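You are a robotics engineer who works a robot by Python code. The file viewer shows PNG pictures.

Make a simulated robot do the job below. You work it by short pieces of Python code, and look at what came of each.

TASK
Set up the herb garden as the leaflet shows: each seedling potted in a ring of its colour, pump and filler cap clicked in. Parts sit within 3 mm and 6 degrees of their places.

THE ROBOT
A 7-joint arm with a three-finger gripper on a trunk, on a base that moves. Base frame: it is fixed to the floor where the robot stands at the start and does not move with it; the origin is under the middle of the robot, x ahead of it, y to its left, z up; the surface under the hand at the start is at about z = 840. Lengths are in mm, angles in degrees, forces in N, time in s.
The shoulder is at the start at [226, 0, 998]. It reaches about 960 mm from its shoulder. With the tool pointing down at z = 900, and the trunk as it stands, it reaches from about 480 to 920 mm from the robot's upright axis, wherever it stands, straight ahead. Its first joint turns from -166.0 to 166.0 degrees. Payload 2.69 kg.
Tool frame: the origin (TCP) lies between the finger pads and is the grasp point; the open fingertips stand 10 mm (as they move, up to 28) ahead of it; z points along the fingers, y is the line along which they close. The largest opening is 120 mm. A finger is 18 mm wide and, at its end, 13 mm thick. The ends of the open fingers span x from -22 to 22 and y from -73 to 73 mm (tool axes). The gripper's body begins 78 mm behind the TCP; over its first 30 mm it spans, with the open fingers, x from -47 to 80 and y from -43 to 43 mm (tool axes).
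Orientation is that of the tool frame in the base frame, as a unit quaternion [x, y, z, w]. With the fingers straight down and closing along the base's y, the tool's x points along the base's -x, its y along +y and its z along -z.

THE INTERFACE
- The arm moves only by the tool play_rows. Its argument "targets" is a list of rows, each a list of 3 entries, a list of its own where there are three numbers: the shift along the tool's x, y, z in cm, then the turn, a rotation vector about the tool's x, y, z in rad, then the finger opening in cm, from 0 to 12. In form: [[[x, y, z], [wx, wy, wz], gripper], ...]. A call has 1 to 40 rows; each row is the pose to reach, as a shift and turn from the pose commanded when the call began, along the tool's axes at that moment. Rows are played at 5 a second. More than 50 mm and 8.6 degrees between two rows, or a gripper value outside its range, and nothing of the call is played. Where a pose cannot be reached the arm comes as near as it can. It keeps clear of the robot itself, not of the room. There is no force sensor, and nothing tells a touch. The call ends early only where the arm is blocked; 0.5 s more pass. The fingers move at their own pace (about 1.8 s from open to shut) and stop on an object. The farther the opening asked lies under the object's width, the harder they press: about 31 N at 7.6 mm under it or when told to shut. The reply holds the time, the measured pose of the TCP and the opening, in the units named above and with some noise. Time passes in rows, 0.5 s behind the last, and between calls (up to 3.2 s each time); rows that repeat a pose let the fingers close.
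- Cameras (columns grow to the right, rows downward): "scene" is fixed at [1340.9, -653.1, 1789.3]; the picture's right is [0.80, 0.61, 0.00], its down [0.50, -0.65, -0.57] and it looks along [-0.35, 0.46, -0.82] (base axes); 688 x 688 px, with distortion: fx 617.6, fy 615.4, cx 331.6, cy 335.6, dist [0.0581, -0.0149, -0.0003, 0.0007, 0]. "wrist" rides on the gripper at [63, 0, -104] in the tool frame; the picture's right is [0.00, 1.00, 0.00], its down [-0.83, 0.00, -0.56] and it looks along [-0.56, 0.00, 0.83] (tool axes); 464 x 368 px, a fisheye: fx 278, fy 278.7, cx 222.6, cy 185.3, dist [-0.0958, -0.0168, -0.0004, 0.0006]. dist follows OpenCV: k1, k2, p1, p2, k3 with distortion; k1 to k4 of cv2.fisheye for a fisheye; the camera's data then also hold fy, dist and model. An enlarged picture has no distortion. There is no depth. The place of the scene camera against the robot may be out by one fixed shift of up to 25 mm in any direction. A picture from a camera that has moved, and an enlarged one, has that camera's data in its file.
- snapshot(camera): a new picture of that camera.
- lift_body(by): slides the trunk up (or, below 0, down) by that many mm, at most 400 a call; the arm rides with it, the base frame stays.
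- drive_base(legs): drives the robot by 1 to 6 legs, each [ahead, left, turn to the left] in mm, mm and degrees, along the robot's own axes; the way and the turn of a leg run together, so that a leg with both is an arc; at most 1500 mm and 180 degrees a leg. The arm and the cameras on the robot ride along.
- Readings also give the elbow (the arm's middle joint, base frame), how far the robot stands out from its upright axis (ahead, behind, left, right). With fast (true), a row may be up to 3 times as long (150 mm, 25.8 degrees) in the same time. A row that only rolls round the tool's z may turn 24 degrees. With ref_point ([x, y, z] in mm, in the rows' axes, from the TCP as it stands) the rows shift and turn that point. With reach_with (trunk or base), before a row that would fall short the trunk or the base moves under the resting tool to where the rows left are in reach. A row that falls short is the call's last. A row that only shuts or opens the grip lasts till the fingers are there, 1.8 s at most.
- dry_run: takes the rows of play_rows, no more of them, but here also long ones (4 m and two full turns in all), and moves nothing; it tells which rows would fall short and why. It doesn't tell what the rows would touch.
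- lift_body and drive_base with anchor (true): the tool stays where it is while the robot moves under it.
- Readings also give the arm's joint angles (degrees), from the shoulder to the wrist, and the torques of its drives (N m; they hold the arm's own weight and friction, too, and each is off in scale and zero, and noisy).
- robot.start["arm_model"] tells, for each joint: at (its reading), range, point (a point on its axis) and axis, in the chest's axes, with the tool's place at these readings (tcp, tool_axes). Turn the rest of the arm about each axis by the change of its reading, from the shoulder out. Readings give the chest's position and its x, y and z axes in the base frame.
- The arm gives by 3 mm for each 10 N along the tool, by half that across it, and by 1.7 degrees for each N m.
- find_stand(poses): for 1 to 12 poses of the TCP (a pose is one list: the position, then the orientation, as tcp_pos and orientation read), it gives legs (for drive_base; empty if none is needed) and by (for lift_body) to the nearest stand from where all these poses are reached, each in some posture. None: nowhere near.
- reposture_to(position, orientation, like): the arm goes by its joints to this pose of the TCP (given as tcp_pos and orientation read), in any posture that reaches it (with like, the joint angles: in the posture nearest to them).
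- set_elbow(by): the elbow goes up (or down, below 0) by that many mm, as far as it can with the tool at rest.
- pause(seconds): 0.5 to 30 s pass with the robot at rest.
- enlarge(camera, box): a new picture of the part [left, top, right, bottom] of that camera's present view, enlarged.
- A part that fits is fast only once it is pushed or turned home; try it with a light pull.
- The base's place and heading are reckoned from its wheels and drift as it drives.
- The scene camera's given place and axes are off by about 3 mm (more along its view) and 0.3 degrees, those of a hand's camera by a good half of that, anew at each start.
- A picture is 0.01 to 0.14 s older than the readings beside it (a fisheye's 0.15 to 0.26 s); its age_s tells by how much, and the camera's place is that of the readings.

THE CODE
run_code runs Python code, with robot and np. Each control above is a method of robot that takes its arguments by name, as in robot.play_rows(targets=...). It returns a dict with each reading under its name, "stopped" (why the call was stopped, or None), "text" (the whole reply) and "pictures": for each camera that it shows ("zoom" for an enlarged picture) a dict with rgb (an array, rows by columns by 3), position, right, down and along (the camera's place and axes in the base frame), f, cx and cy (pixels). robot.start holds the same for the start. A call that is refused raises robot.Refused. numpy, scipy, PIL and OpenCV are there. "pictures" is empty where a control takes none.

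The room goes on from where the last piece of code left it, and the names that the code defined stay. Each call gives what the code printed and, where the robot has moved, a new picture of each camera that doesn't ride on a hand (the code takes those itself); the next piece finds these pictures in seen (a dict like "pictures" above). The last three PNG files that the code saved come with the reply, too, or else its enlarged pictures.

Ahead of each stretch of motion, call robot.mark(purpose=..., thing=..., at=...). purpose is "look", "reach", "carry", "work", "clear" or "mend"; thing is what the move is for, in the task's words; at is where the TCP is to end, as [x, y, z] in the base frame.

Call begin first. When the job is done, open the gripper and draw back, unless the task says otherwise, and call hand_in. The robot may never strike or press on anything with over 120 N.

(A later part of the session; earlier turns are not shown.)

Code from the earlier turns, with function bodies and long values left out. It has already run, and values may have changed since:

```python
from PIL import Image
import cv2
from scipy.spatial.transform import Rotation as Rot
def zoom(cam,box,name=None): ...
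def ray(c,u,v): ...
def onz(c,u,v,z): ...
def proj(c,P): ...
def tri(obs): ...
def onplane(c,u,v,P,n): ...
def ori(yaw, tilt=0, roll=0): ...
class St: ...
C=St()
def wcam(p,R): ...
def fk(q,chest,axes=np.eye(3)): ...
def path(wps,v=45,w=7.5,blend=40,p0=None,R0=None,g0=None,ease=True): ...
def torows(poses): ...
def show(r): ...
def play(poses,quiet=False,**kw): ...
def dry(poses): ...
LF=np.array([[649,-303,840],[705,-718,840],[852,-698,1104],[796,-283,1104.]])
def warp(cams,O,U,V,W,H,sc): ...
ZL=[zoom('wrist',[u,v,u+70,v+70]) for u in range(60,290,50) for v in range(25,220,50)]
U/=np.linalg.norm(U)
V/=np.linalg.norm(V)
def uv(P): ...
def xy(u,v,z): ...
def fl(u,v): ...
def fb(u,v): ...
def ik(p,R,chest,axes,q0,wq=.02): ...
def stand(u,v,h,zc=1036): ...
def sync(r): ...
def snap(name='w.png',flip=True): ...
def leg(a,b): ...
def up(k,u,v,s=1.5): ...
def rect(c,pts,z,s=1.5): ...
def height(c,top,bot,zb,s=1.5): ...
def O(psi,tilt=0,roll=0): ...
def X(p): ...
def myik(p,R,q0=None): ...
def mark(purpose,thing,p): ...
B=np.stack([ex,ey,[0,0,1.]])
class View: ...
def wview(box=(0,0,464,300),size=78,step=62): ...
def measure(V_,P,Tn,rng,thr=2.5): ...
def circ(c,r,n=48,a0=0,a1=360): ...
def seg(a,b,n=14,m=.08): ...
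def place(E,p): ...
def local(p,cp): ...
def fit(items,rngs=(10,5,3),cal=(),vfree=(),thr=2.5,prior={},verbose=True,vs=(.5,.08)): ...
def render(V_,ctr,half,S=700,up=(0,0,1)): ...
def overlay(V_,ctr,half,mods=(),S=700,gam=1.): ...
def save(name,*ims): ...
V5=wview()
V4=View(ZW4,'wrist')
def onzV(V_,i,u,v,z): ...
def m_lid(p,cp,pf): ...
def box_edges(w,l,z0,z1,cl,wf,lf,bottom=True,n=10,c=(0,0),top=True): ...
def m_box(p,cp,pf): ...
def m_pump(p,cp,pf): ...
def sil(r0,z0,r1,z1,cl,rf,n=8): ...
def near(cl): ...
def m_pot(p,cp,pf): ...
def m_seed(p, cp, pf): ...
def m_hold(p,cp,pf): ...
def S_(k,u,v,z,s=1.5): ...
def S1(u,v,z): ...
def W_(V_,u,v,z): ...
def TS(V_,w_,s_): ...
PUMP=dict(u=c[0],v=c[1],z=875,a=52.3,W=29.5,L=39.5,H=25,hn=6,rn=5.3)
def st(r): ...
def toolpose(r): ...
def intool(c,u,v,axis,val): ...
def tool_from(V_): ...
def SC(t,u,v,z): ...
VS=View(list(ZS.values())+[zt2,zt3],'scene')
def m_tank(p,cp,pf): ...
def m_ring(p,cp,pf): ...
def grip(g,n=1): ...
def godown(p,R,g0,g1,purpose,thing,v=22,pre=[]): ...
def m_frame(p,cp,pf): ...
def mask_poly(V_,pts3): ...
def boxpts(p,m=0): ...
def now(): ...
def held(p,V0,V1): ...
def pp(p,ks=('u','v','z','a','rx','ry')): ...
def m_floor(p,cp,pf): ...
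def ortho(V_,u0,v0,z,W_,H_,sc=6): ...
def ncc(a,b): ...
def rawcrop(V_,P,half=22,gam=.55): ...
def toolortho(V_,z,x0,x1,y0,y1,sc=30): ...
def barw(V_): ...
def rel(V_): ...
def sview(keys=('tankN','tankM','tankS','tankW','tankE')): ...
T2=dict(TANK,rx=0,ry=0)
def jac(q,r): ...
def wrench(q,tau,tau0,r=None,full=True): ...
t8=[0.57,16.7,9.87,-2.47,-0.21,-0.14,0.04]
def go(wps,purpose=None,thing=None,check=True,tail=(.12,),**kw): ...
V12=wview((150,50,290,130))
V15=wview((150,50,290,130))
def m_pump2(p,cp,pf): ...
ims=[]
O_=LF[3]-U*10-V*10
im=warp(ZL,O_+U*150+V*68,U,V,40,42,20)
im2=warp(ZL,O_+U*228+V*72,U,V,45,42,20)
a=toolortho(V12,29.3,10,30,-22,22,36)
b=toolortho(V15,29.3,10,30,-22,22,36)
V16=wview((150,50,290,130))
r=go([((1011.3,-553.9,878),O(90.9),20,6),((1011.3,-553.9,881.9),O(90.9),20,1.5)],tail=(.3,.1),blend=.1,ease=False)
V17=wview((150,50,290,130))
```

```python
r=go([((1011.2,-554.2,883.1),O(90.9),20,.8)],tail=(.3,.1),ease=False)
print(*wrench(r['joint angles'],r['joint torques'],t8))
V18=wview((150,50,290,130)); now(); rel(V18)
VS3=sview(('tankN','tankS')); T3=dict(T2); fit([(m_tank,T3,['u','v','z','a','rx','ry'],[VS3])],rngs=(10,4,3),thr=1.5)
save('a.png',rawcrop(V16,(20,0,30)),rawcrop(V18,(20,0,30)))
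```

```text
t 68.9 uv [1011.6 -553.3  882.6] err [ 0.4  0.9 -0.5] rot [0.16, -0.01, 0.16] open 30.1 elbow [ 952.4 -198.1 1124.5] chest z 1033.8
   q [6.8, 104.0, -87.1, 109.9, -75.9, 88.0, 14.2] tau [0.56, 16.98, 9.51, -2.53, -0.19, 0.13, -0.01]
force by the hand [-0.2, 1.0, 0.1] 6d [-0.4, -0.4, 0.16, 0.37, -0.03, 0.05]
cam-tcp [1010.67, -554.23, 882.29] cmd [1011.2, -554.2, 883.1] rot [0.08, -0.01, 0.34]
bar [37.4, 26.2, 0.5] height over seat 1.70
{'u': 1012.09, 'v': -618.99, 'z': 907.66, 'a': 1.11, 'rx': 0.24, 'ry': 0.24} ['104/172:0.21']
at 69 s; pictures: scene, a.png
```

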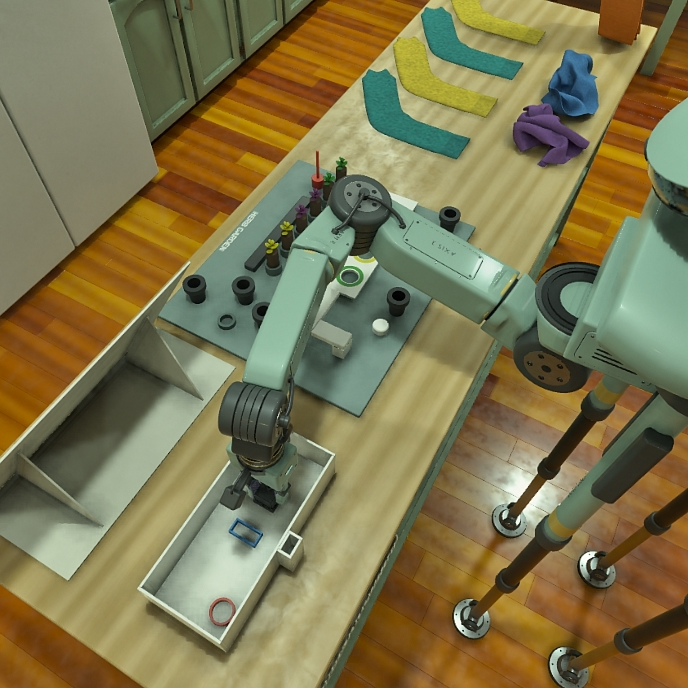

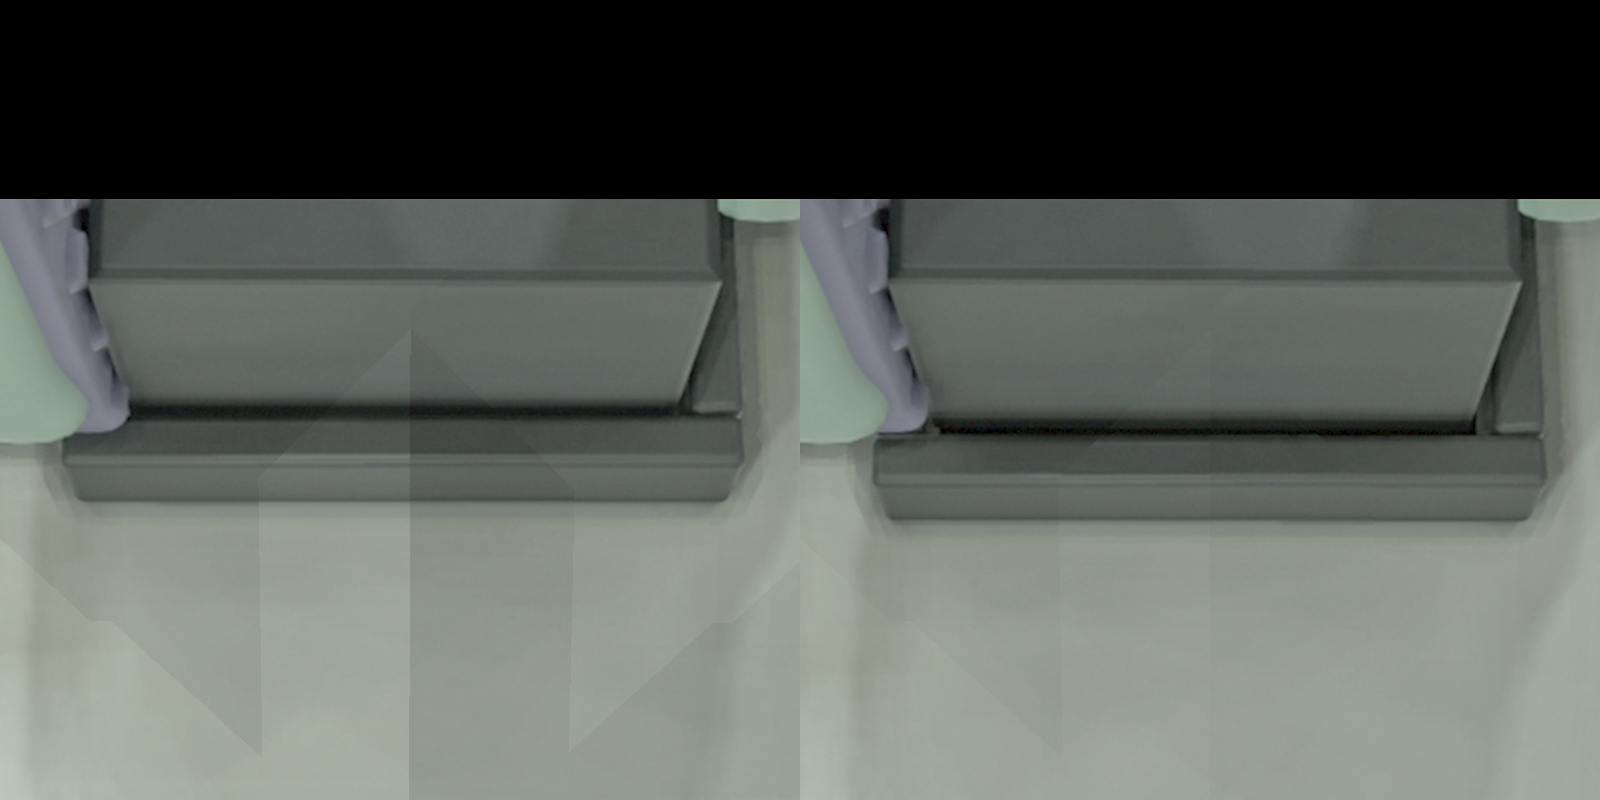

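```python
r=go([((1011.2,-554.2,912),O(90.9),20,15)],'mend','pump',tail=())
r=go([((1011.3,-554.2,892),O(90.9),20,15),((1011.3,-554.2,877),O(90.9),20,4)],'work','pump',tail=(.2,),blend=.1)
print(*wrench(r['joint angles'],r['joint torques'],t8))
V19=wview((150,50,290,130)); rel(V19)
r=grip(42)
r=go([((1011.3,-554.2,910),O(90.9),42,16),((1011.3,-554.2,914),O(90.9),0,2)],'reach','pump',tail=(.2,),blend=.1)
V20=wview((130,30,310,210)); print(r['opening'])
P20=dict(PUMP,u=1011.3,v=-554.5,z=871.7,a=1.1,W=29.9,L=39.8,H=18); fit([(m_pump,P20,['u','v','z'],[V20])],rngs=(15,8,4),thr=1.5)
save('a.png',overlay(V20,(1011,-560,872),45,[(m_pump,P20)],gam=.6,S=900))
```

```text
t 69.7 uv [1010.7 -554.6  913.6] err [-0.5 -0.4  1.6] rot [0.01, 0.16, 0.07] open 30.1 elbow [ 955.  -196.9 1137.9] chest z 1033.8
   q [6.7, 106.1, -84.3, 108.4, -73.0, 90.3, 13.5] tau [0.18, 16.64, 9.33, -2.68, -0.11, 0.03, 0.02]
t 71.4 uv [1010.6 -554.6  879.9] err [-0.7 -0.4  2.9] rot [0.09, 0.08, -0.0] open 30.1 elbow [ 949.6 -197.5 1120.1] chest z 1034.1
   q [6.8, 103.9, -87.5, 110.0, -76.2, 87.6, 14.3] tau [-0.05, 14.83, 6.87, -1.81, 0.06, 0.05, 0.01]
force by the hand [0.8, 0.8, -7.2] 6d [0.17, -1.84, -7.1, 0.7, -0.16, 0.03]
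bar [37.93, 25.17, 0.13] height over seat -0.24
t 72.2 uv [1011.4 -553.   875.8] err [ 0.1  1.2 -1.2] rot [0.09, 0.08, -0.0] open 41.9 elbow [ 948.8 -197.4 1120. ] chest z 1033.7
   q [6.8, 103.7, -87.8, 110.2, -76.5, 87.4, 14.4] tau [0.76, 16.34, 9.66, -2.08, -0.19, -0.14, -0.05]
t 74.2 uv [1011.9 -554.2  913.6] err [ 0.6  0.  -0.4] rot [0.16, -0.01, -0.0] open 0.2 elbow [ 953.3 -196.1 1134.3] chest z 1033.8
   q [7.0, 106.2, -84.3, 108.5, -72.9, 90.1, 13.3] tau [0.16, 16.55, 9.57, -2.85, -0.12, -0.03, -0.03]
0.2
{'u': 1011.66, 'v': -554.86, 'z': 871.51} ['48/76:0.44']
at 74 s; pictures: scene, a.png
```

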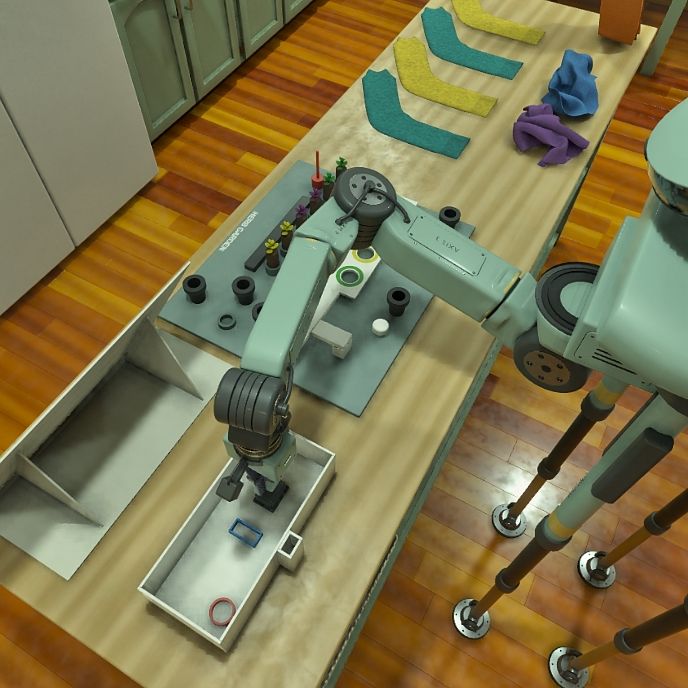

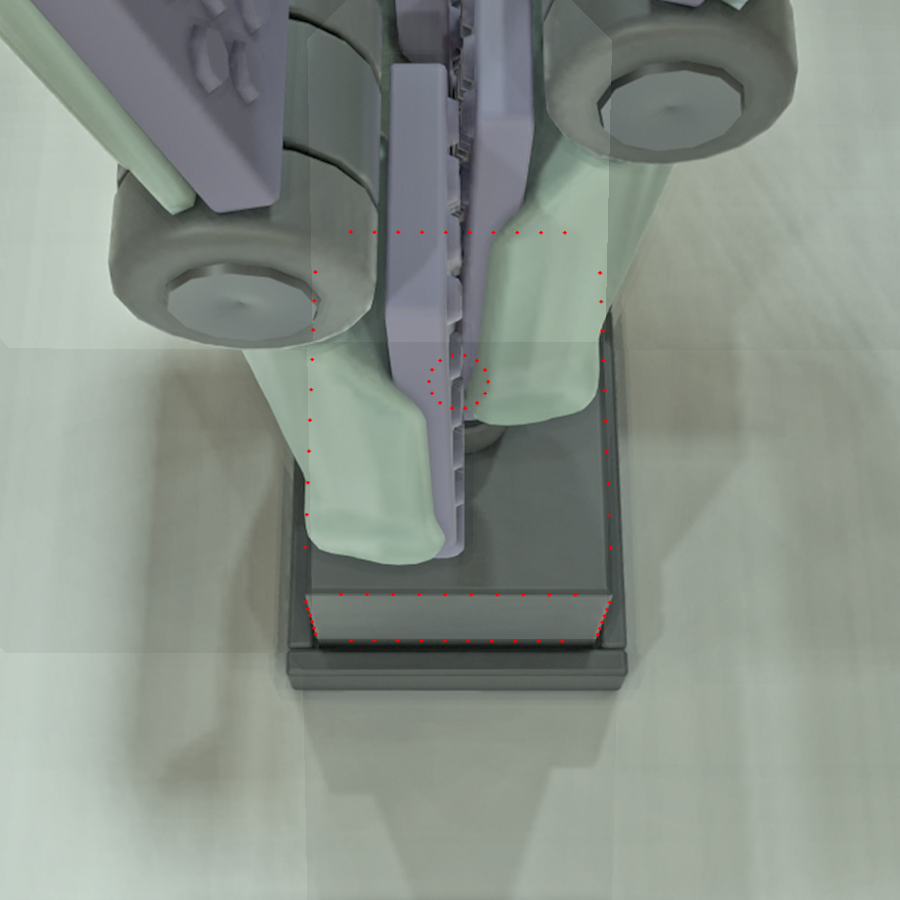

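```python
def m_bar(p,cp,pf):
    w_=18.5; y=-23.5
    return place([seg((-w_,y,-.5),(-w_,y+3,-.5),8,.25),seg((w_,y,-.5),(w_,y+3,-.5),8,.25),seg((-w_,y,-.5),(-w_,y,-8),6,.2),seg((w_,y,-.5),(w_,y,-8),6,.2),seg((-w_,y,-7.8),(w_,y,-7.8),16)],p)
def m_face(p,cp,pf):
    w_=15; y=-20
    return place([seg((-w_,y,-.5),(w_,y,-.5),16),seg((-w_,y,-.5),(-w_,y,-14),12,.1),seg((w_,y,-.5),(w_,y,-14),12,.1)],p)
def gap(V_,pic=None,z=871.7):
    a=dict(u=1011.4,v=-554.7,z=z,a=1.1); b=dict(a,z=852)
    fit([(m_face,a,['u','v'],[V_]),(m_bar,b,['u','v'],[V_])],rngs=(14,8),thr=1.5,verbose=False)
    fit([(m_face,a,['u','v','z'],[V_]),(m_bar,b,['u','v','z'],[V_])],rngs=(8,4,3),thr=1.5,verbose=False)
    print('pump over frame: du %.2f dv %.2f dz %.2f'%(a['u']-b['u'],a['v']-b['v'],a['z']-b['z']),'pump z %.1f'%a['z'])
    if pic: save(pic,overlay(V_,(1011.4,-572,858),25,[(m_face,a),(m_bar,b)],gam=.6,S=900))
gap(V20); gap(V19); gap(V16)
r=go([((1011.6,-554.2,904),O(90.9),0,6),((1011.6,-554.2,882),O(90.9),0,5)],'work','pump',tail=(.3,.1),blend=.1)
print(*wrench(r['joint angles'],r['joint torques'],t8))
V21=wview((150,50,290,130)); gap(V21,'a.png'); now()
```

```text
pump over frame: du 0.01 dv 0.00 dz 19.43 pump z 871.3
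pump over frame: du -0.02 dv -0.19 dz 20.22 pump z 871.6
pump over frame: du -0.03 dv -0.16 dz 20.17 pump z 871.7
t 76.4 uv [1010.3 -554.4  901.5] err [-1.3 -0.2 19.5] rot [-0.46, 0.51, -0.0] open 0.2 elbow [ 950.2 -197.5 1134.7] chest z 1033.6
   q [6.9, 105.3, -85.6, 109.1, -74.5, 88.9, 13.7] tau [-3.42, 3.15, -6.72, 2.34, 0.44, -1.69, 0.07]
force by the hand [3.8, -6.5, -48.7] 6d [2.78, -10.24, -48.52, 0.99, -0.3, -0.03]
pump over frame: du 0.07 dv -0.03 dz 19.45 pump z 871.5
cam-tcp [1011.21, -553.65, 902.26] cmd [1011.6, -554.2, 882.0] rot [-0.42, 0.62, 0.28]
at 76 s; pictures: scene, a.png
```

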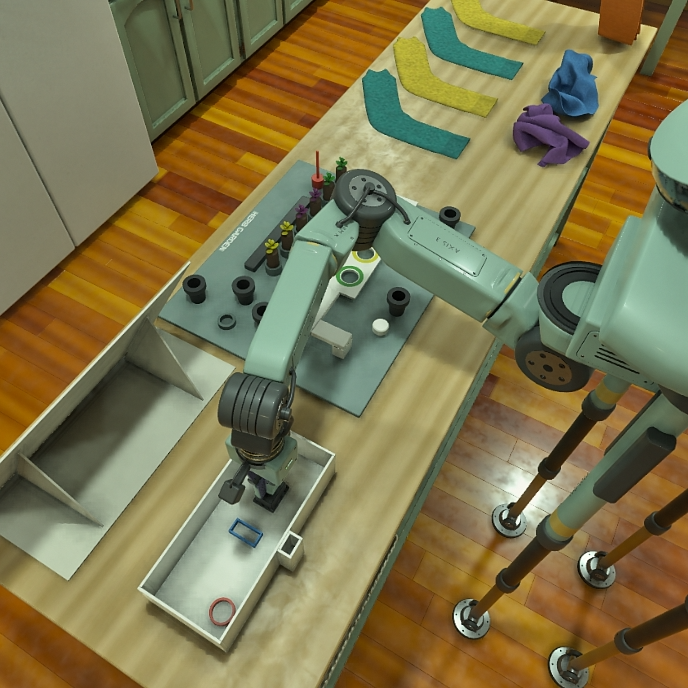

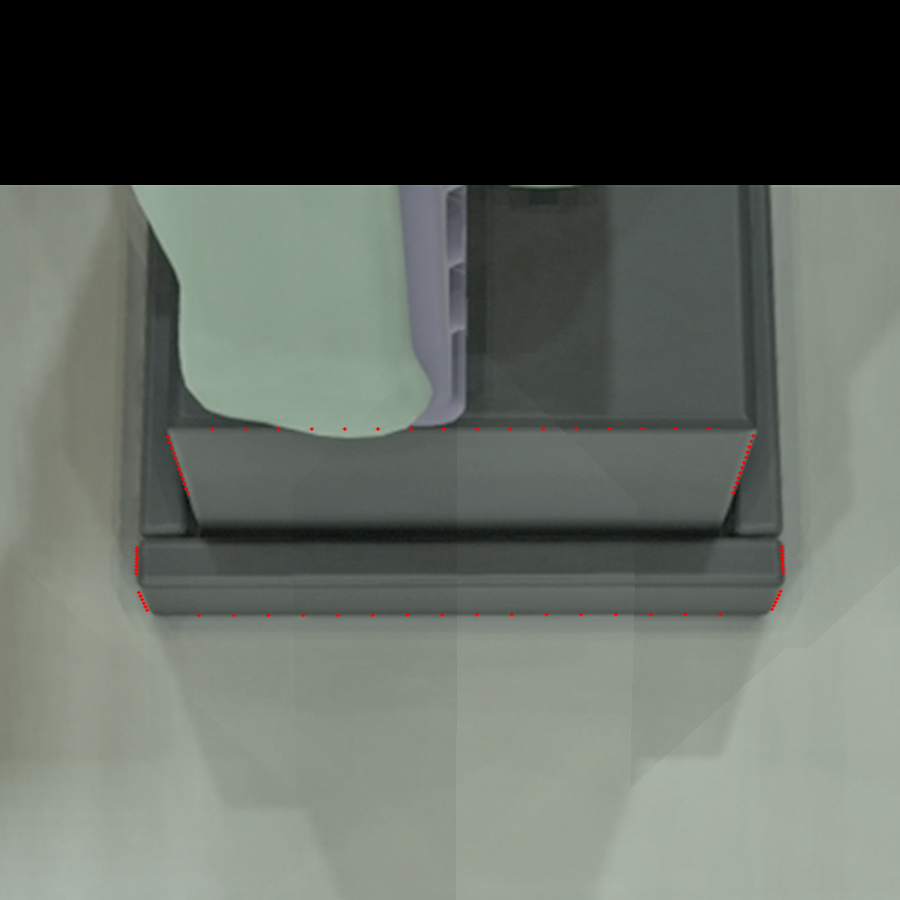

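```python
r=go([((1011.2,-553.0,873.5),O(90.9),0,3)],'work','pump',tail=(.3,.1))
print(*wrench(r['joint angles'],r['joint torques'],t8))
V22=wview((150,50,290,130)); gap(V22,'a.png'); now()
```

```text
t 77.7 tcp [1073.2, -415.8, 901.2] err [-3.  -3.3 27.7] rot err [-0.6  0.7 -0. ] open 0.2 stopped stopped in row 5: the arm was blocked; the commanded pose is now the measured one
  q [6.9, 105.7, -85.4, 109.0, -74.5, 88.8, 13.7] tau [-1.01, 13.55, 6.69, -0.92, 0.75, -0.08, 0.0] elbow [970.7, -67.1, 1135.0] chest [1414.1, 2.5, 1032.9]
time: 77.7
tcp_pos: [1073.2, -415.8, 901.2]
orientation: [0.758, -0.652, -0.001, 0.008]
opening: 0.2
joint angles: [6.9, 105.7, -85.4, 109.0, -74.5, 88.8, 13.7]
joint torques: [-1.01, 13.55, 6.69, -0.92, 0.75, -0.08, 0.0]
elbow: [970.7, -67.1, 1135.0]
joints allow a turn about the tool's z of: [160.0, -180.0]
trunk travel left (down, up): [-611.0, 2.0]
robot x, y, heading: [1535.6, 21.9, -170.2]
stands out: [639.0, 306.0, 439.0, 306.0]
chest position: [1414.1, 2.5, 1032.9]
chest axes: [[-0.9857, -0.1682, 0.0007], [0.1682, -0.9857, 0.0007], [0.0006, 0.0008, 1.0]]
stopped in row 5: the arm was blocked; the commanded pose is now the measured one
Traceback (most recent call last):
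  File "code53", line 2, in <module>
    r=go([((1011.2,-553.0,873.5),O(90.9),0,3)],'work','pump',tail=(.3,.1))
  File "code43", line 13, in go
    r=play(pl,quiet=True); st(r); return r
  File "code5", line 63, in play
    print(r['text']); C.p=np.array(r['tcp_pos']); C.R=Rot.from_quat(r['orientation']); raise RuntimeError('stopped')
                                                                                       ^^^^^^^^^^^^^^^^^^^^^^^^^^^^^
RuntimeError: stopped
at 78 s; pictures: scene
```

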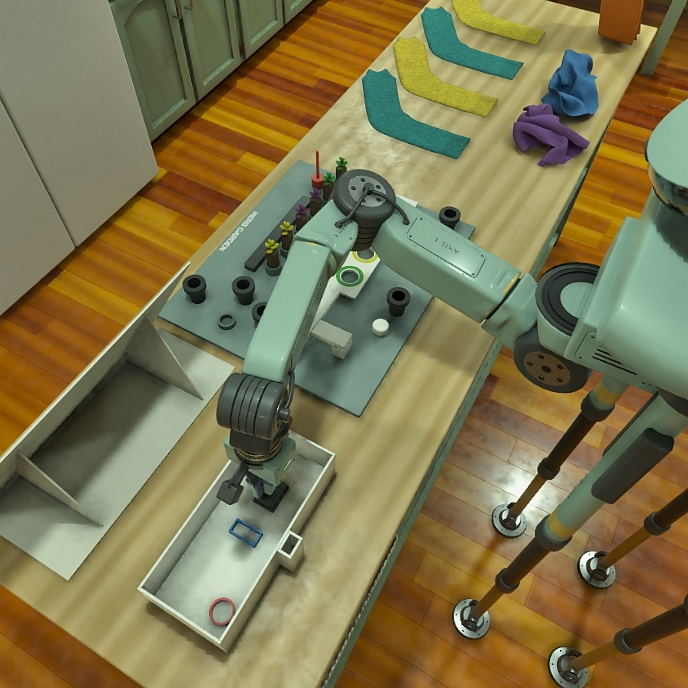

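```python
V22=wview((150,50,290,130)); gap(V22,'a.png'); now()
```

```text
pump over frame: du 0.03 dv -0.03 dz 19.52 pump z 872.3
cam-tcp [1008.77, -556.14, 903.27] cmd [1007.81, -555.84, 901.2] rot [-0.08, 0.07, 0.32]
at 78 s; pictures: a.png
```

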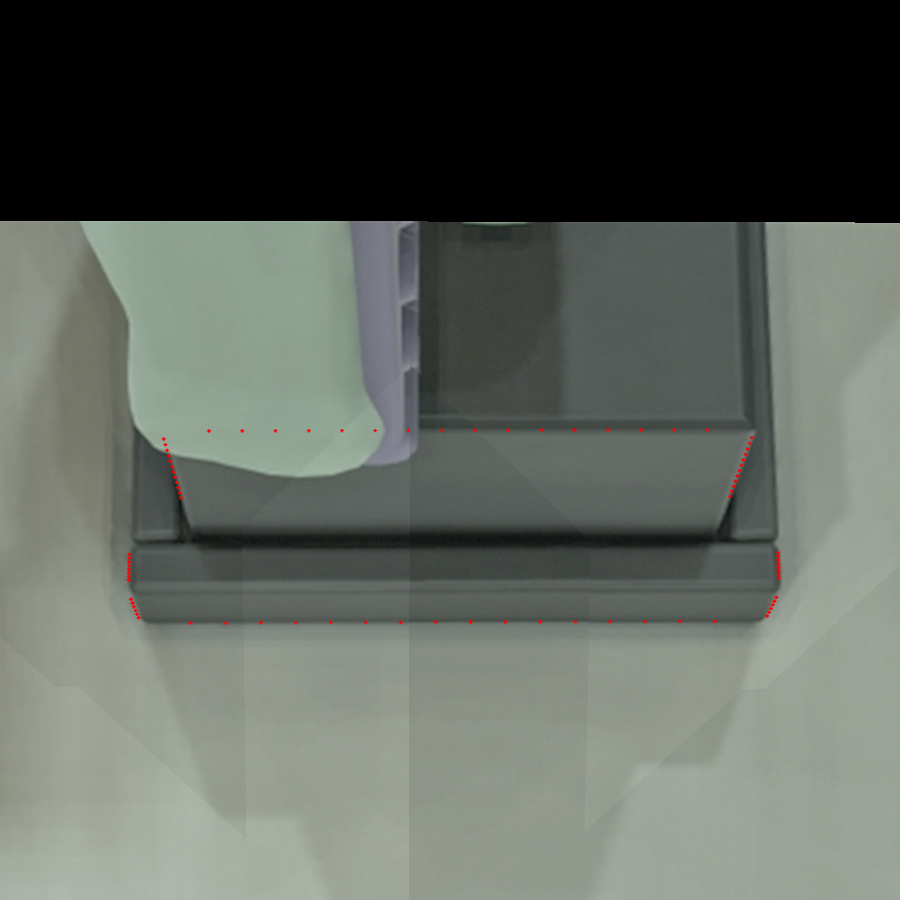

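```python
r=go([((1009.5,-555,912),O(90.9),0,8),((1011.2,-554.4,914),O(90.9),44,.7),((1011.2,-554.4,884),O(90.9),44,12)],'reach','pump',blend=.1)
V23=wview((150,50,290,130)); gap(V23); now()
```

```text
t 80.6 uv [1011.6 -553.6  882.3] err [ 0.4  0.8 -1.7] rot [0.07, -0.25, -0.0] open 44.1 elbow [ 949.8 -197.8 1125.8] chest z 1034.0
   q [6.8, 104.4, -87.3, 109.9, -75.4, 87.6, 14.2] tau [0.79, 16.23, 9.2, -2.48, -0.21, -0.12, -0.05]
pump over frame: du 0.03 dv -0.13 dz 20.00 pump z 870.4
cam-tcp [1012.56, -553.11, 883.19] cmd [1011.2, -554.4, 884.0] rot [0.09, -0.14, 0.25]
at 81 s; pictures: scene, 390_zoom.png, 391_zoom.png, 392_zoom.png
```

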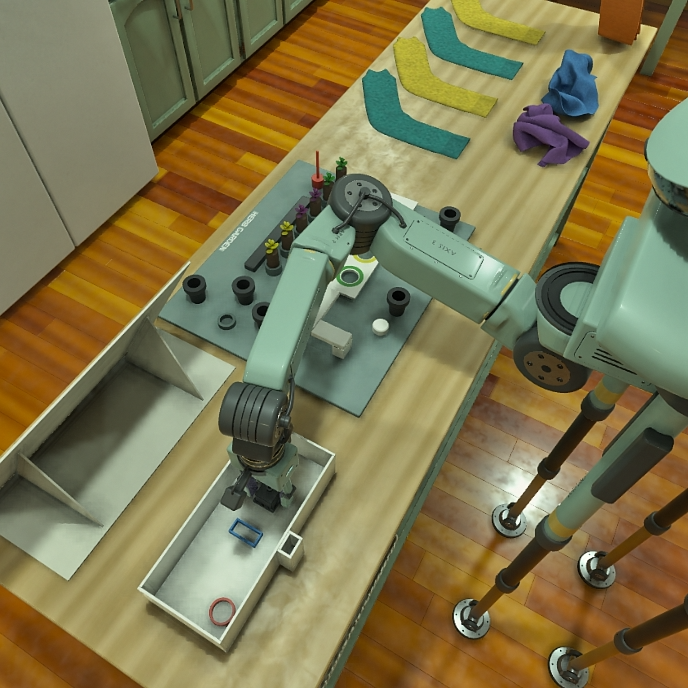

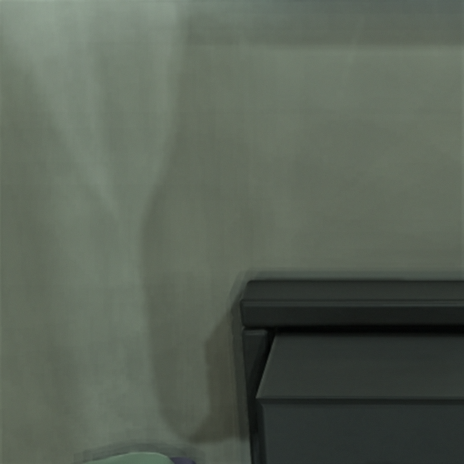

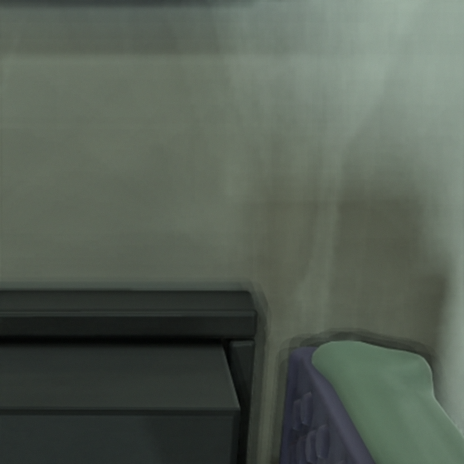

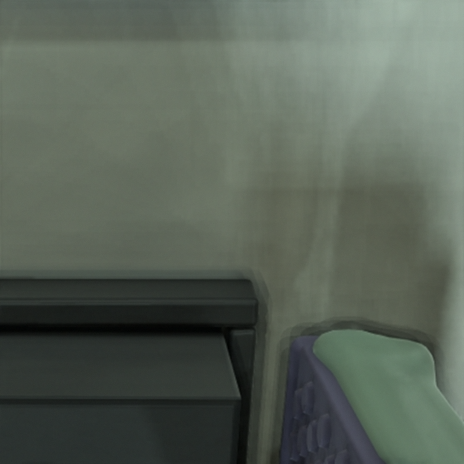

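```python
def gap(V_,pic=None,z=871.7):
    a=dict(u=1011.4,v=-554.7,z=z,a=1.1); b=dict(a,z=852)
    fit([(m_face,a,['u','v'],[V_]),(m_bar,b,['u','v'],[V_])],rngs=(20,14,8),thr=1.5,verbose=False)
    fit([(m_face,a,['u','v','z'],[V_]),(m_bar,b,['u','v','z'],[V_])],rngs=(8,4,3),thr=1.5,verbose=False)
    tp_,TR=tool_from(V_); t=TR.T@(np.array([a['u'],a['v'],a['z']])-tp_)
    print('pump over frame: du %.2f dv %.2f dz %.2f'%(a['u']-b['u'],a['v']-b['v'],a['z']-b['z']),'pump z %.1f'%a['z'],'in tool',t.round(2).tolist())
    if pic: save(pic,overlay(V_,(1011.4,-572,858),25,[(m_face,a),(m_bar,b)],gam=.6,S=900))
    return t
t19=gap(V19); t23=gap(V23); dy=t23[1]-t19[1]; print('dy',dy)
p=uv(C.p)+np.array([-dy,0,0])
mark('work','pump',X(p))
r=play([(X(p),O(90.9),44.),(X(p),O(90.9),22.)],quiet=True); st(r); tg=r['joint torques']
print(*wrench(r['joint angles'],r['joint torques'],t8))
V24=wview((150,50,290,130)); gap(V24)
r=go([(p+[0,0,1.6],O(90.9),22,.8)],tail=(.3,.1),ease=False)
print(*wrench(r['joint angles'],r['joint torques'],t8))
V25=wview((150,50,290,130)); gap(V25,'a.png'); now()
```

```text
pump over frame: du -0.01 dv -0.17 dz 20.17 pump z 871.6 in tool [0.64, -0.09, 8.59]
pump over frame: du 0.03 dv -0.13 dz 20.01 pump z 870.4 in tool [1.12, 1.09, 12.76]
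dy 1.171038501037033
t 82.0 uv [1011.4 -554.8  882.2] err [ 1.4 -0.4 -1.8] rot [0.07, -0.25, -0.0] open 30.0 elbow [ 950.9 -195.7 1126.8] chest z 1034.0
   q [6.8, 104.3, -87.4, 109.7, -75.4, 87.6, 14.0] tau [0.14, 16.46, 9.66, -2.47, -0.06, -0.05, -0.03]
force by the hand [0.5, 0.3, -0.4] 6d [-0.12, -1.37, -0.29, 0.45, -0.16, 0.07]
pump over frame: du 0.01 dv -0.17 dz 20.01 pump z 872.2 in tool [0.64, -0.14, 10.97]
t 83.1 uv [1011.4 -554.8  882.2] err [ 1.4 -0.4 -3.4] rot [0.07, -0.25, -0.0] open 30.0 elbow [ 950.9 -195.7 1126.8] chest z 1034.0
   q [6.8, 104.4, -87.4, 109.7, -75.4, 87.6, 14.0] tau [0.19, 17.18, 10.53, -2.8, -0.19, -0.05, -0.03]
force by the hand [0.0, 0.2, 2.0] 6d [-0.41, -1.57, 2.04, 0.46, -0.1, 0.07]
pump over frame: du 0.01 dv -0.15 dz 19.98 pump z 872.1 in tool [0.62, -0.15, 11.02]
cam-tcp [1011.13, -553.51, 883.16] cmd [1010.03, -554.4, 885.6] rot [0.15, -0.2, 0.3]
at 83 s; pictures: scene, a.png
```

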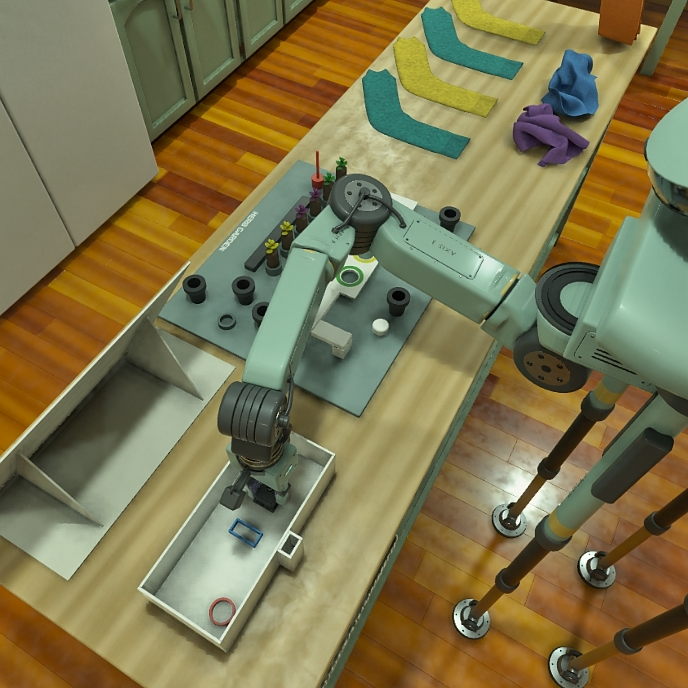

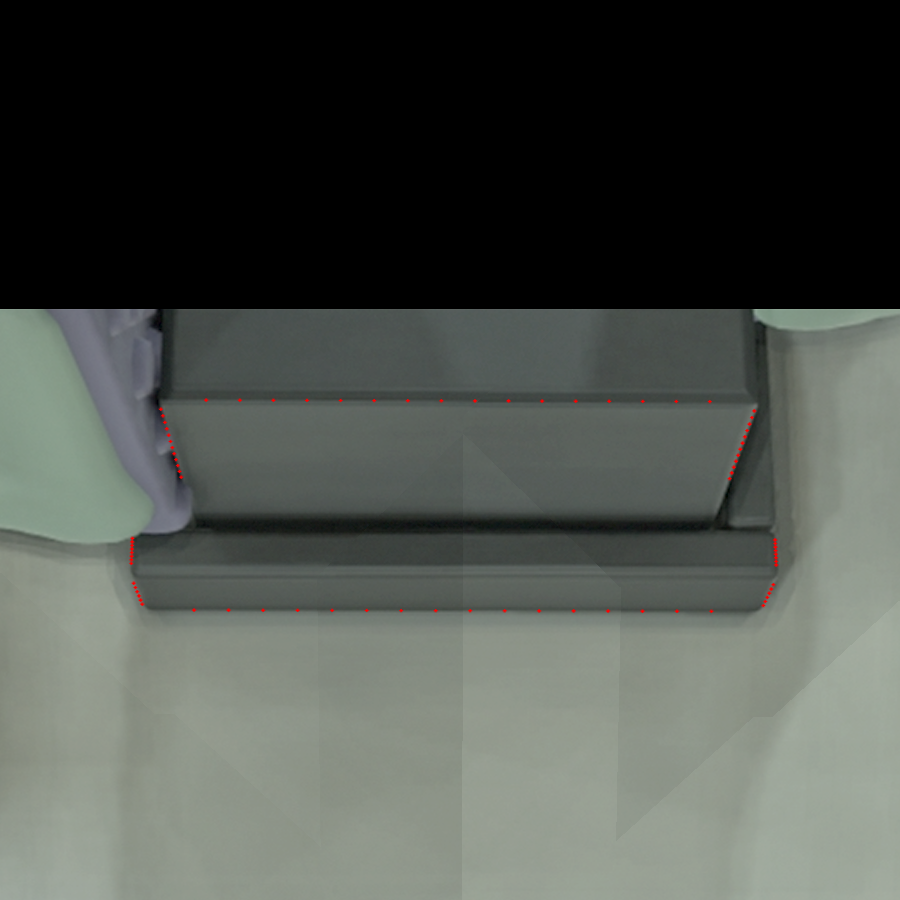

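```python
r=go([(p+[0,0,3.2],O(90.9),22,.8)],tail=(.3,.1),ease=False)
print(*wrench(r['joint angles'],r['joint torques'],t8))
V26=wview((150,50,290,130)); gap(V26,'a.png'); now()
```

```text
t 84.2 uv [1011.3 -555.1  885.9] err [ 1.3 -0.7 -1.3] rot [-0.01, -0.16, -0.0] open 30.0 elbow [ 952.  -201.4 1126.1] chest z 1034.1
   q [6.9, 104.5, -87.1, 109.7, -75.2, 87.8, 13.8] tau [0.43, 16.58, 9.51, -2.78, -0.22, 0.1, -0.02]
force by the hand [-0.3, 0.7, -0.3] 6d [-1.04, -1.56, -0.24, 0.59, -0.18, 0.06]
pump over frame: du -0.40 dv 0.33 dz 22.45 pump z 873.5 in tool [0.62, -0.15, 11.0]
cam-tcp [1010.63, -553.05, 884.5] cmd [1010.03, -554.4, 887.2] rot [0.09, -0.16, 0.31]
at 84 s; pictures: scene, a.png
```

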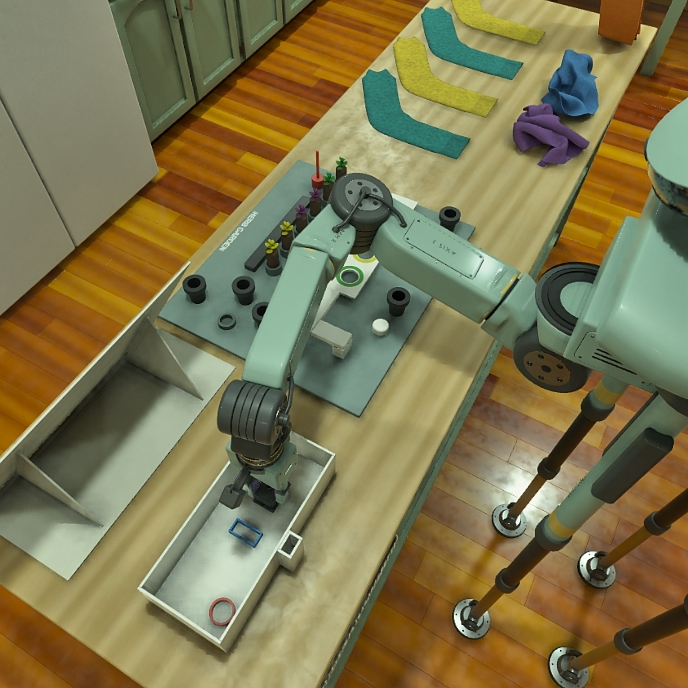

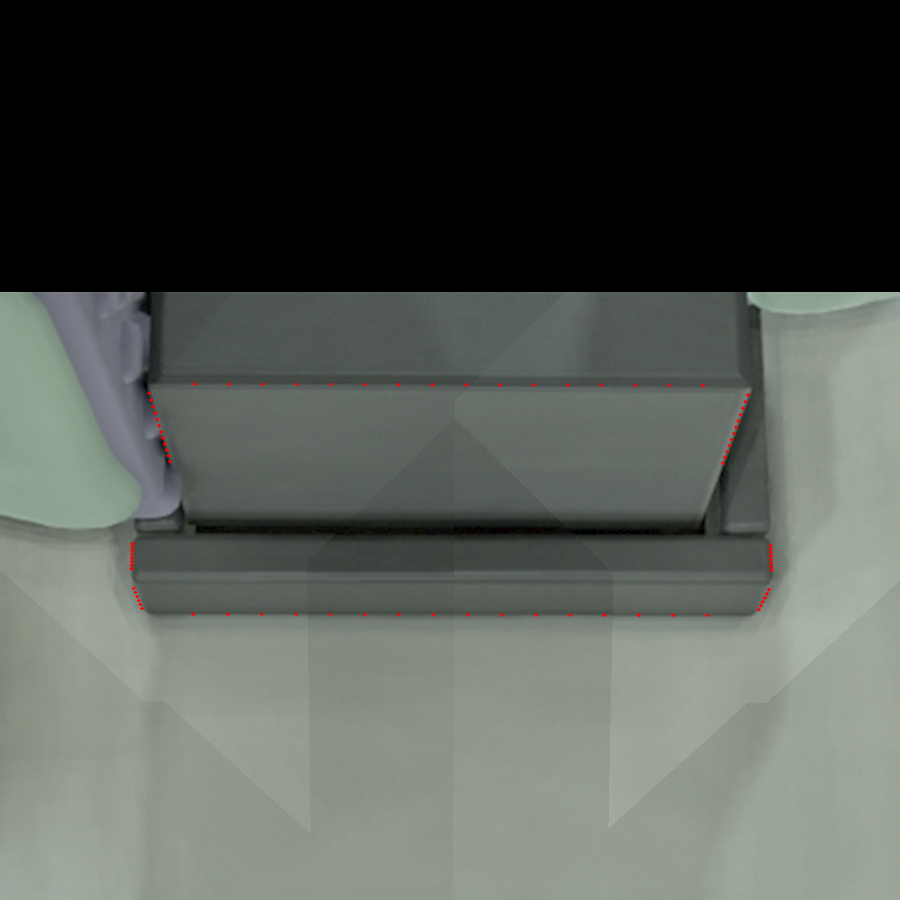

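```python
C.p=C.p+X((1.0,.6,-1.6)); C.R=Rot.from_rotvec(np.radians(B.T@np.array([0,-.22,0])))*C.R
r=go([((1011.3,-554.3,912),O(90.9),22,14)],'mend','pump',tail=())
r=go([((1011.3,-554.2,894),O(90.9),22,14),((1011.3,-554.0,872),O(90.9),22,4.5)],'work','pump',tail=(.3,.1),blend=.1)
print(*wrench(r['joint angles'],r['joint torques'],t8))
V27=wview((150,50,290,130)); gap(V27)
mark('clear','pump',X((1011.3,-554.2,881)))
r=play([(X((1011.3,-554.1,877)),O(90.9),22.),(X((1011.3,-554.2,881)),O(90.9),22.),(X((1011.3,-554.2,881)),O(90.9),42.)],quiet=True); st(r)
V28=wview((150,50,290,130)); gap(V28,'a.png')
FIL=dict(zip('uvz',np.mean([S_('lidN',*q,882) for q in [(751,494),(819,491),(843,615),(773,619)]],0)),a=35,W=15.8,L=39.5,H=31)
fit([(m_box,FIL,['u','v','a'],[VS])],rngs=(8,4),thr=1.5); fit([(m_box,FIL,['u','v','z','a','W','L','H'],[VS,V5,V4])],rngs=(8,4,3),thr=1.5)
save('b.png',overlay(VS,(FIL['u'],FIL['v'],868),45,[(m_box,FIL)]),overlay(V5,(FIL['u'],FIL['v'],868),45,[(m_box,FIL)]))
```

```text
t 85.0 uv [1011.8 -555.2  912.1] err [ 0.5 -0.9  0.1] rot [-0.09, -0.08, -0.0] open 30.0 elbow [ 955.2 -196.2 1138.5] chest z 1034.0
   q [6.9, 106.4, -84.6, 108.5, -72.6, 89.8, 13.4] tau [0.38, 16.52, 9.36, -3.2, -0.08, 0.07, -0.05]
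t 87.1 uv [1011.  -554.5  882.3] err [-0.3 -0.5 10.3] rot [-0.09, -0.08, -0.0] open 30.0 elbow [ 954.  -198.2 1124. ] chest z 1034.9
   q [6.7, 104.4, -87.6, 109.6, -75.5, 87.5, 13.9] tau [-0.67, 10.78, 1.79, -0.1, -0.2, -0.66, -0.03]
force by the hand [0.9, -2.1, -22.9] 6d [1.35, -2.34, -23.01, 0.07, 0.18, 0.07]
pump over frame: du 0.05 dv -0.11 dz 20.01 pump z 871.6 in tool [0.63, -0.1, 10.96]
t 88.0 uv [1011.5 -554.4  881.3] err [ 0.2 -0.2  0.3] rot [0.08, -0.09, -0.0] open 41.8 elbow [ 954.  -198.2 1124. ] chest z 1034.7
   q [6.8, 104.5, -87.6, 109.8, -75.4, 87.4, 14.0] tau [0.52, 17.08, 9.62, -2.38, -0.13, -0.1, -0.02]
pump over frame: du -0.02 dv -0.17 dz 20.12 pump z 872.0 in tool [0.61, -0.37, 9.03]
{'u': 959.39, 'v': 43.4, 'a': 34.17} ['77/78:0.56']
{'u': 959.07, 'v': 44.26, 'z': 880.62, 'a': 34.44, 'W': 15.74, 'L': 39.77, 'H': 30.06} ['78/78:0.43', '76/78:0.63', '11/78:0.39']
at 88 s; pictures: scene, a.png, b.png
```

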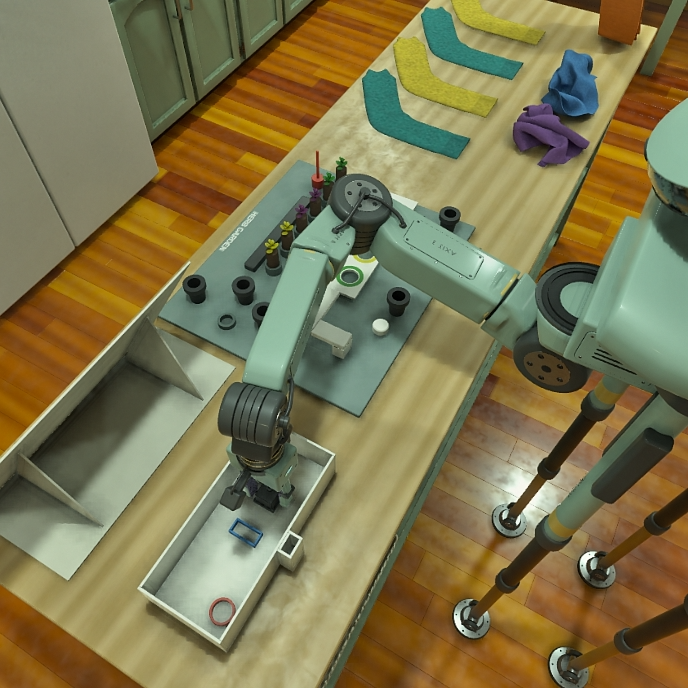

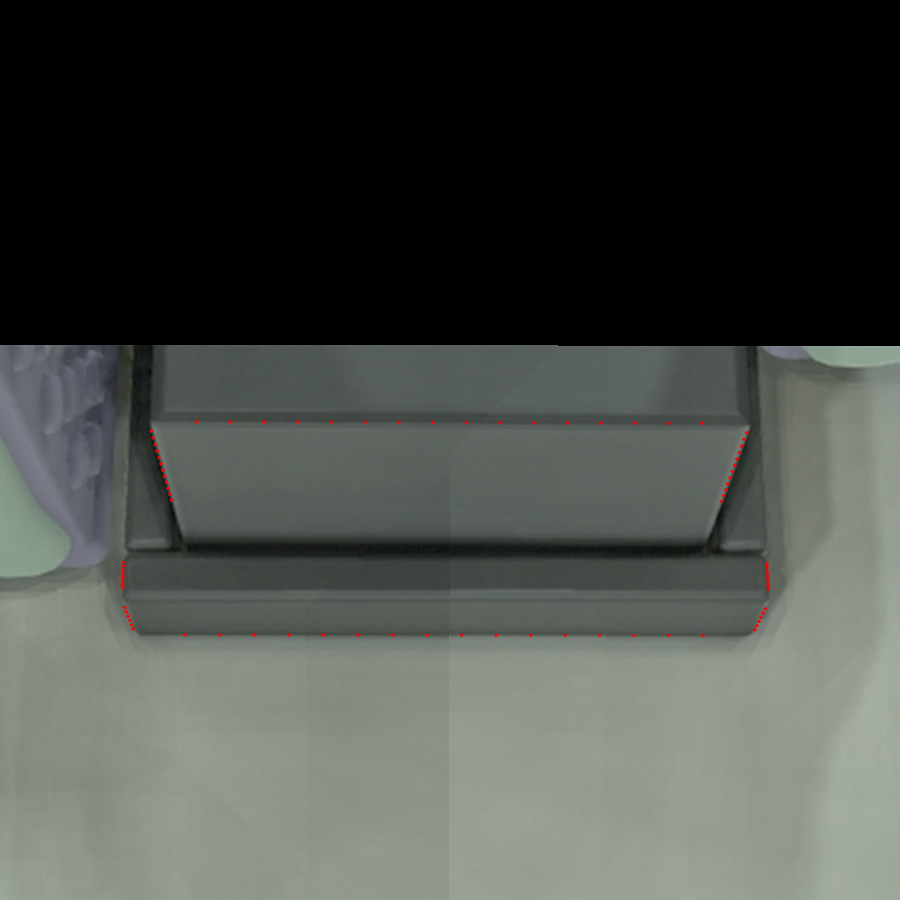

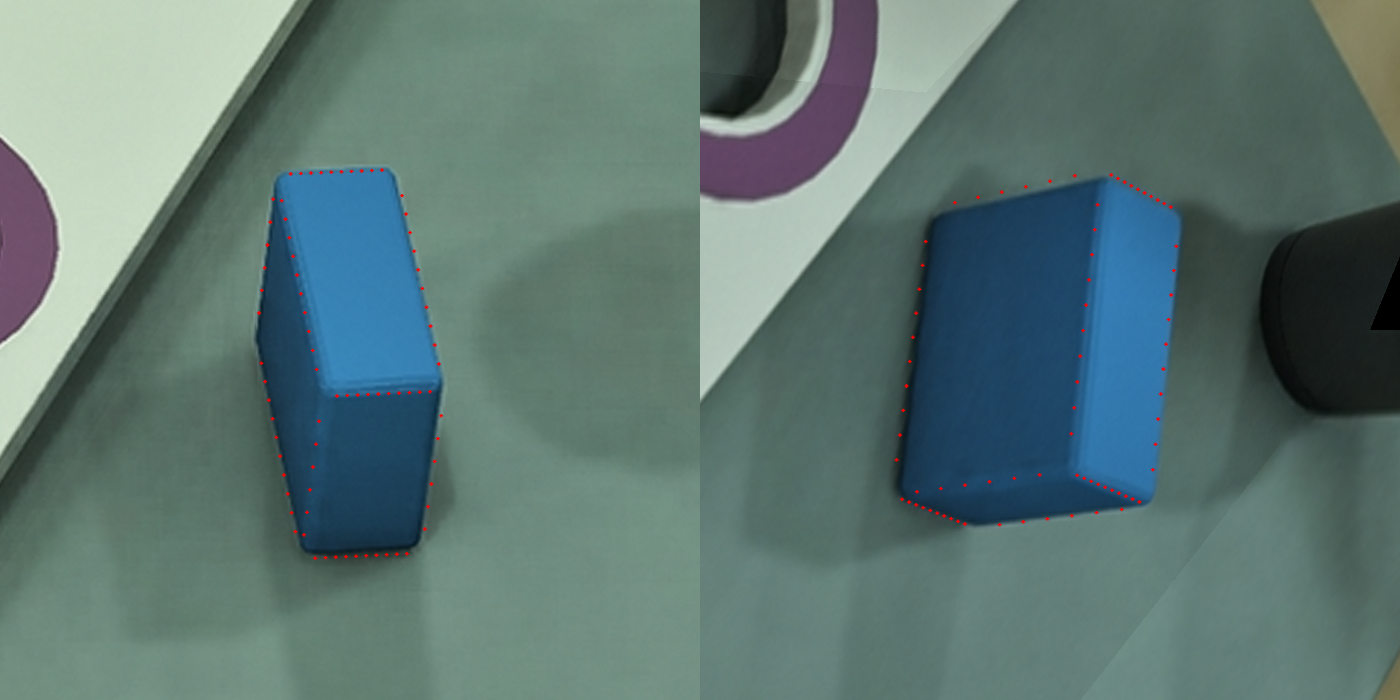

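```python
mark('clear','pump',X((1011,-554,960)))
r=go([((1011.3,-554.2,975),O(90.9),42,25),((962,30,975),O(124.4),36),((959.1,44.3,925),O(124.4),36,22)],'reach','filter',blend=40)
V29=wview((150,30,290,190)); now()
F29=dict(FIL); fit([(m_box,F29,['u','v','a'],[V29])],rngs=(25,12,6,3),thr=1.5)
fit([(m_box,F29,['u','v','z','a','W','L'],[V29,VS])],rngs=(6,3),thr=1.5)
save('a.png',overlay(V29,(FIL['u'],FIL['v'],880),45,[(m_box,F29)],gam=.7,S=900))
```

```text
t 92.6 uv [958.   45.7 926.6] err [-1.1  1.4  1.6] rot [0.2, -0.12, 0.1] open 36.0 elbow [1293.1  164.4 1107.2] chest z 1037.2
   q [96.4, 99.5, -76.1, 117.3, -75.2, 98.0, -99.5] tau [0.87, 15.71, 9.37, -2.03, 0.02, 0.05, -0.04]
cam-tcp [958.63, 44.62, 926.83] cmd [959.1, 44.3, 925.0] rot [0.18, -0.2, 0.33]
{'u': 958.11, 'v': 44.15, 'a': 38.59} ['3/62:0.00']
{'u': 958.76, 'v': 45.06, 'z': 879.81, 'a': 34.22, 'W': 15.61, 'L': 40.04} ['1/62:0.07', '78/78:0.29']
at 93 s; pictures: scene, a.png
```

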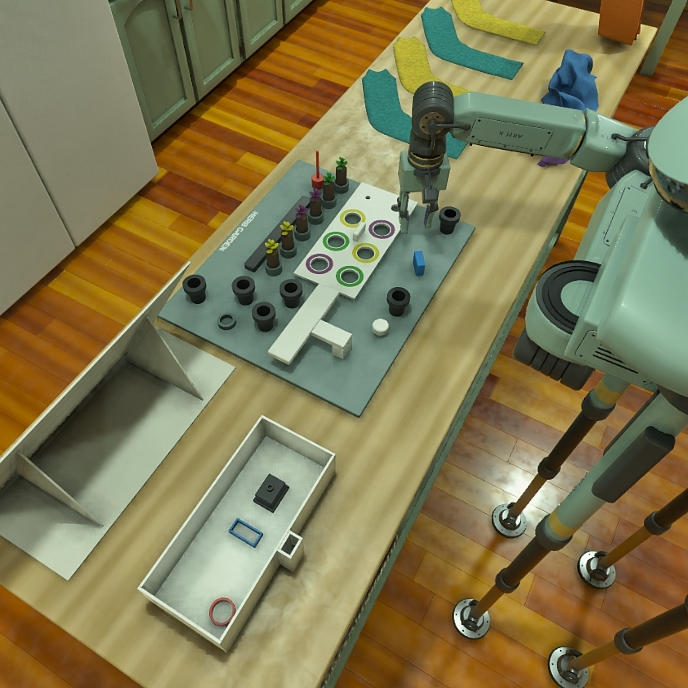

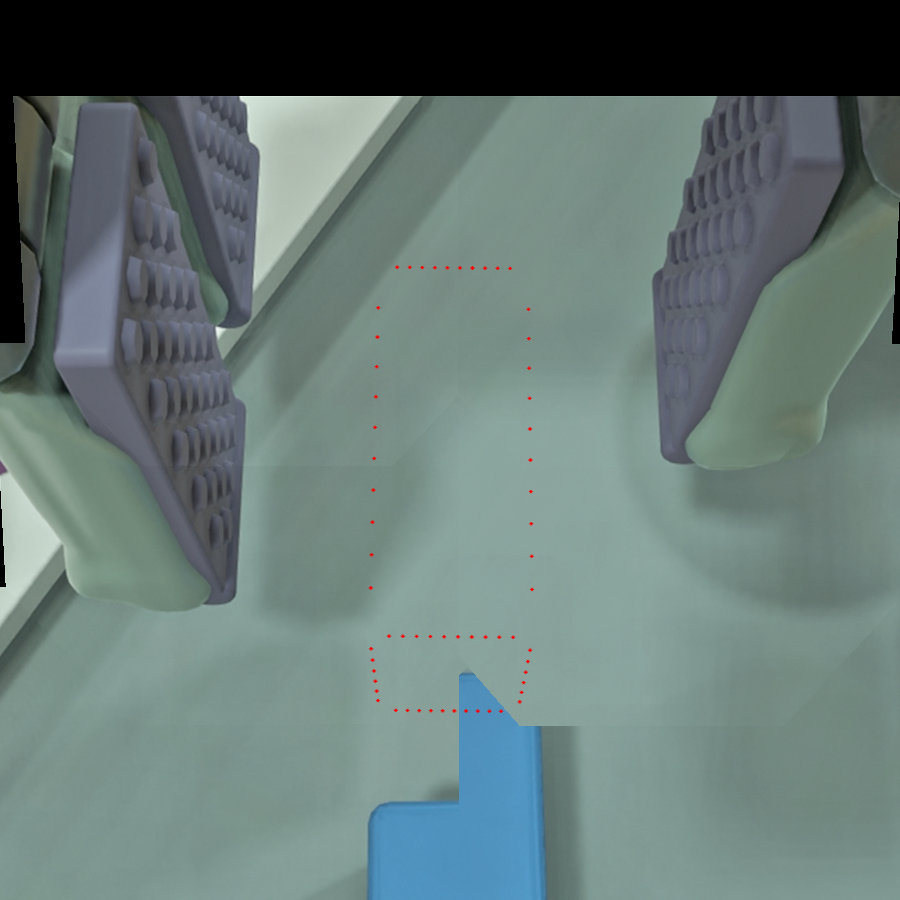

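```python
w=snap(); print(w['age_s'])
Za=zoom('scene',[365,195,480,310],'a.png'); Zb=zoom('scene',[365,195,480,310]); print(np.abs(Za['rgb'].astype(int)-Zb['rgb']).mean(),Za['age_s'],[t['age_s'] for t in V29.tiles])
```

```text
0.196
0.799086217775374 0.049 [0.196, 0.196, 0.196, 0.196, 0.196, 0.196]
at 93 s; pictures: w.png, a.png
```

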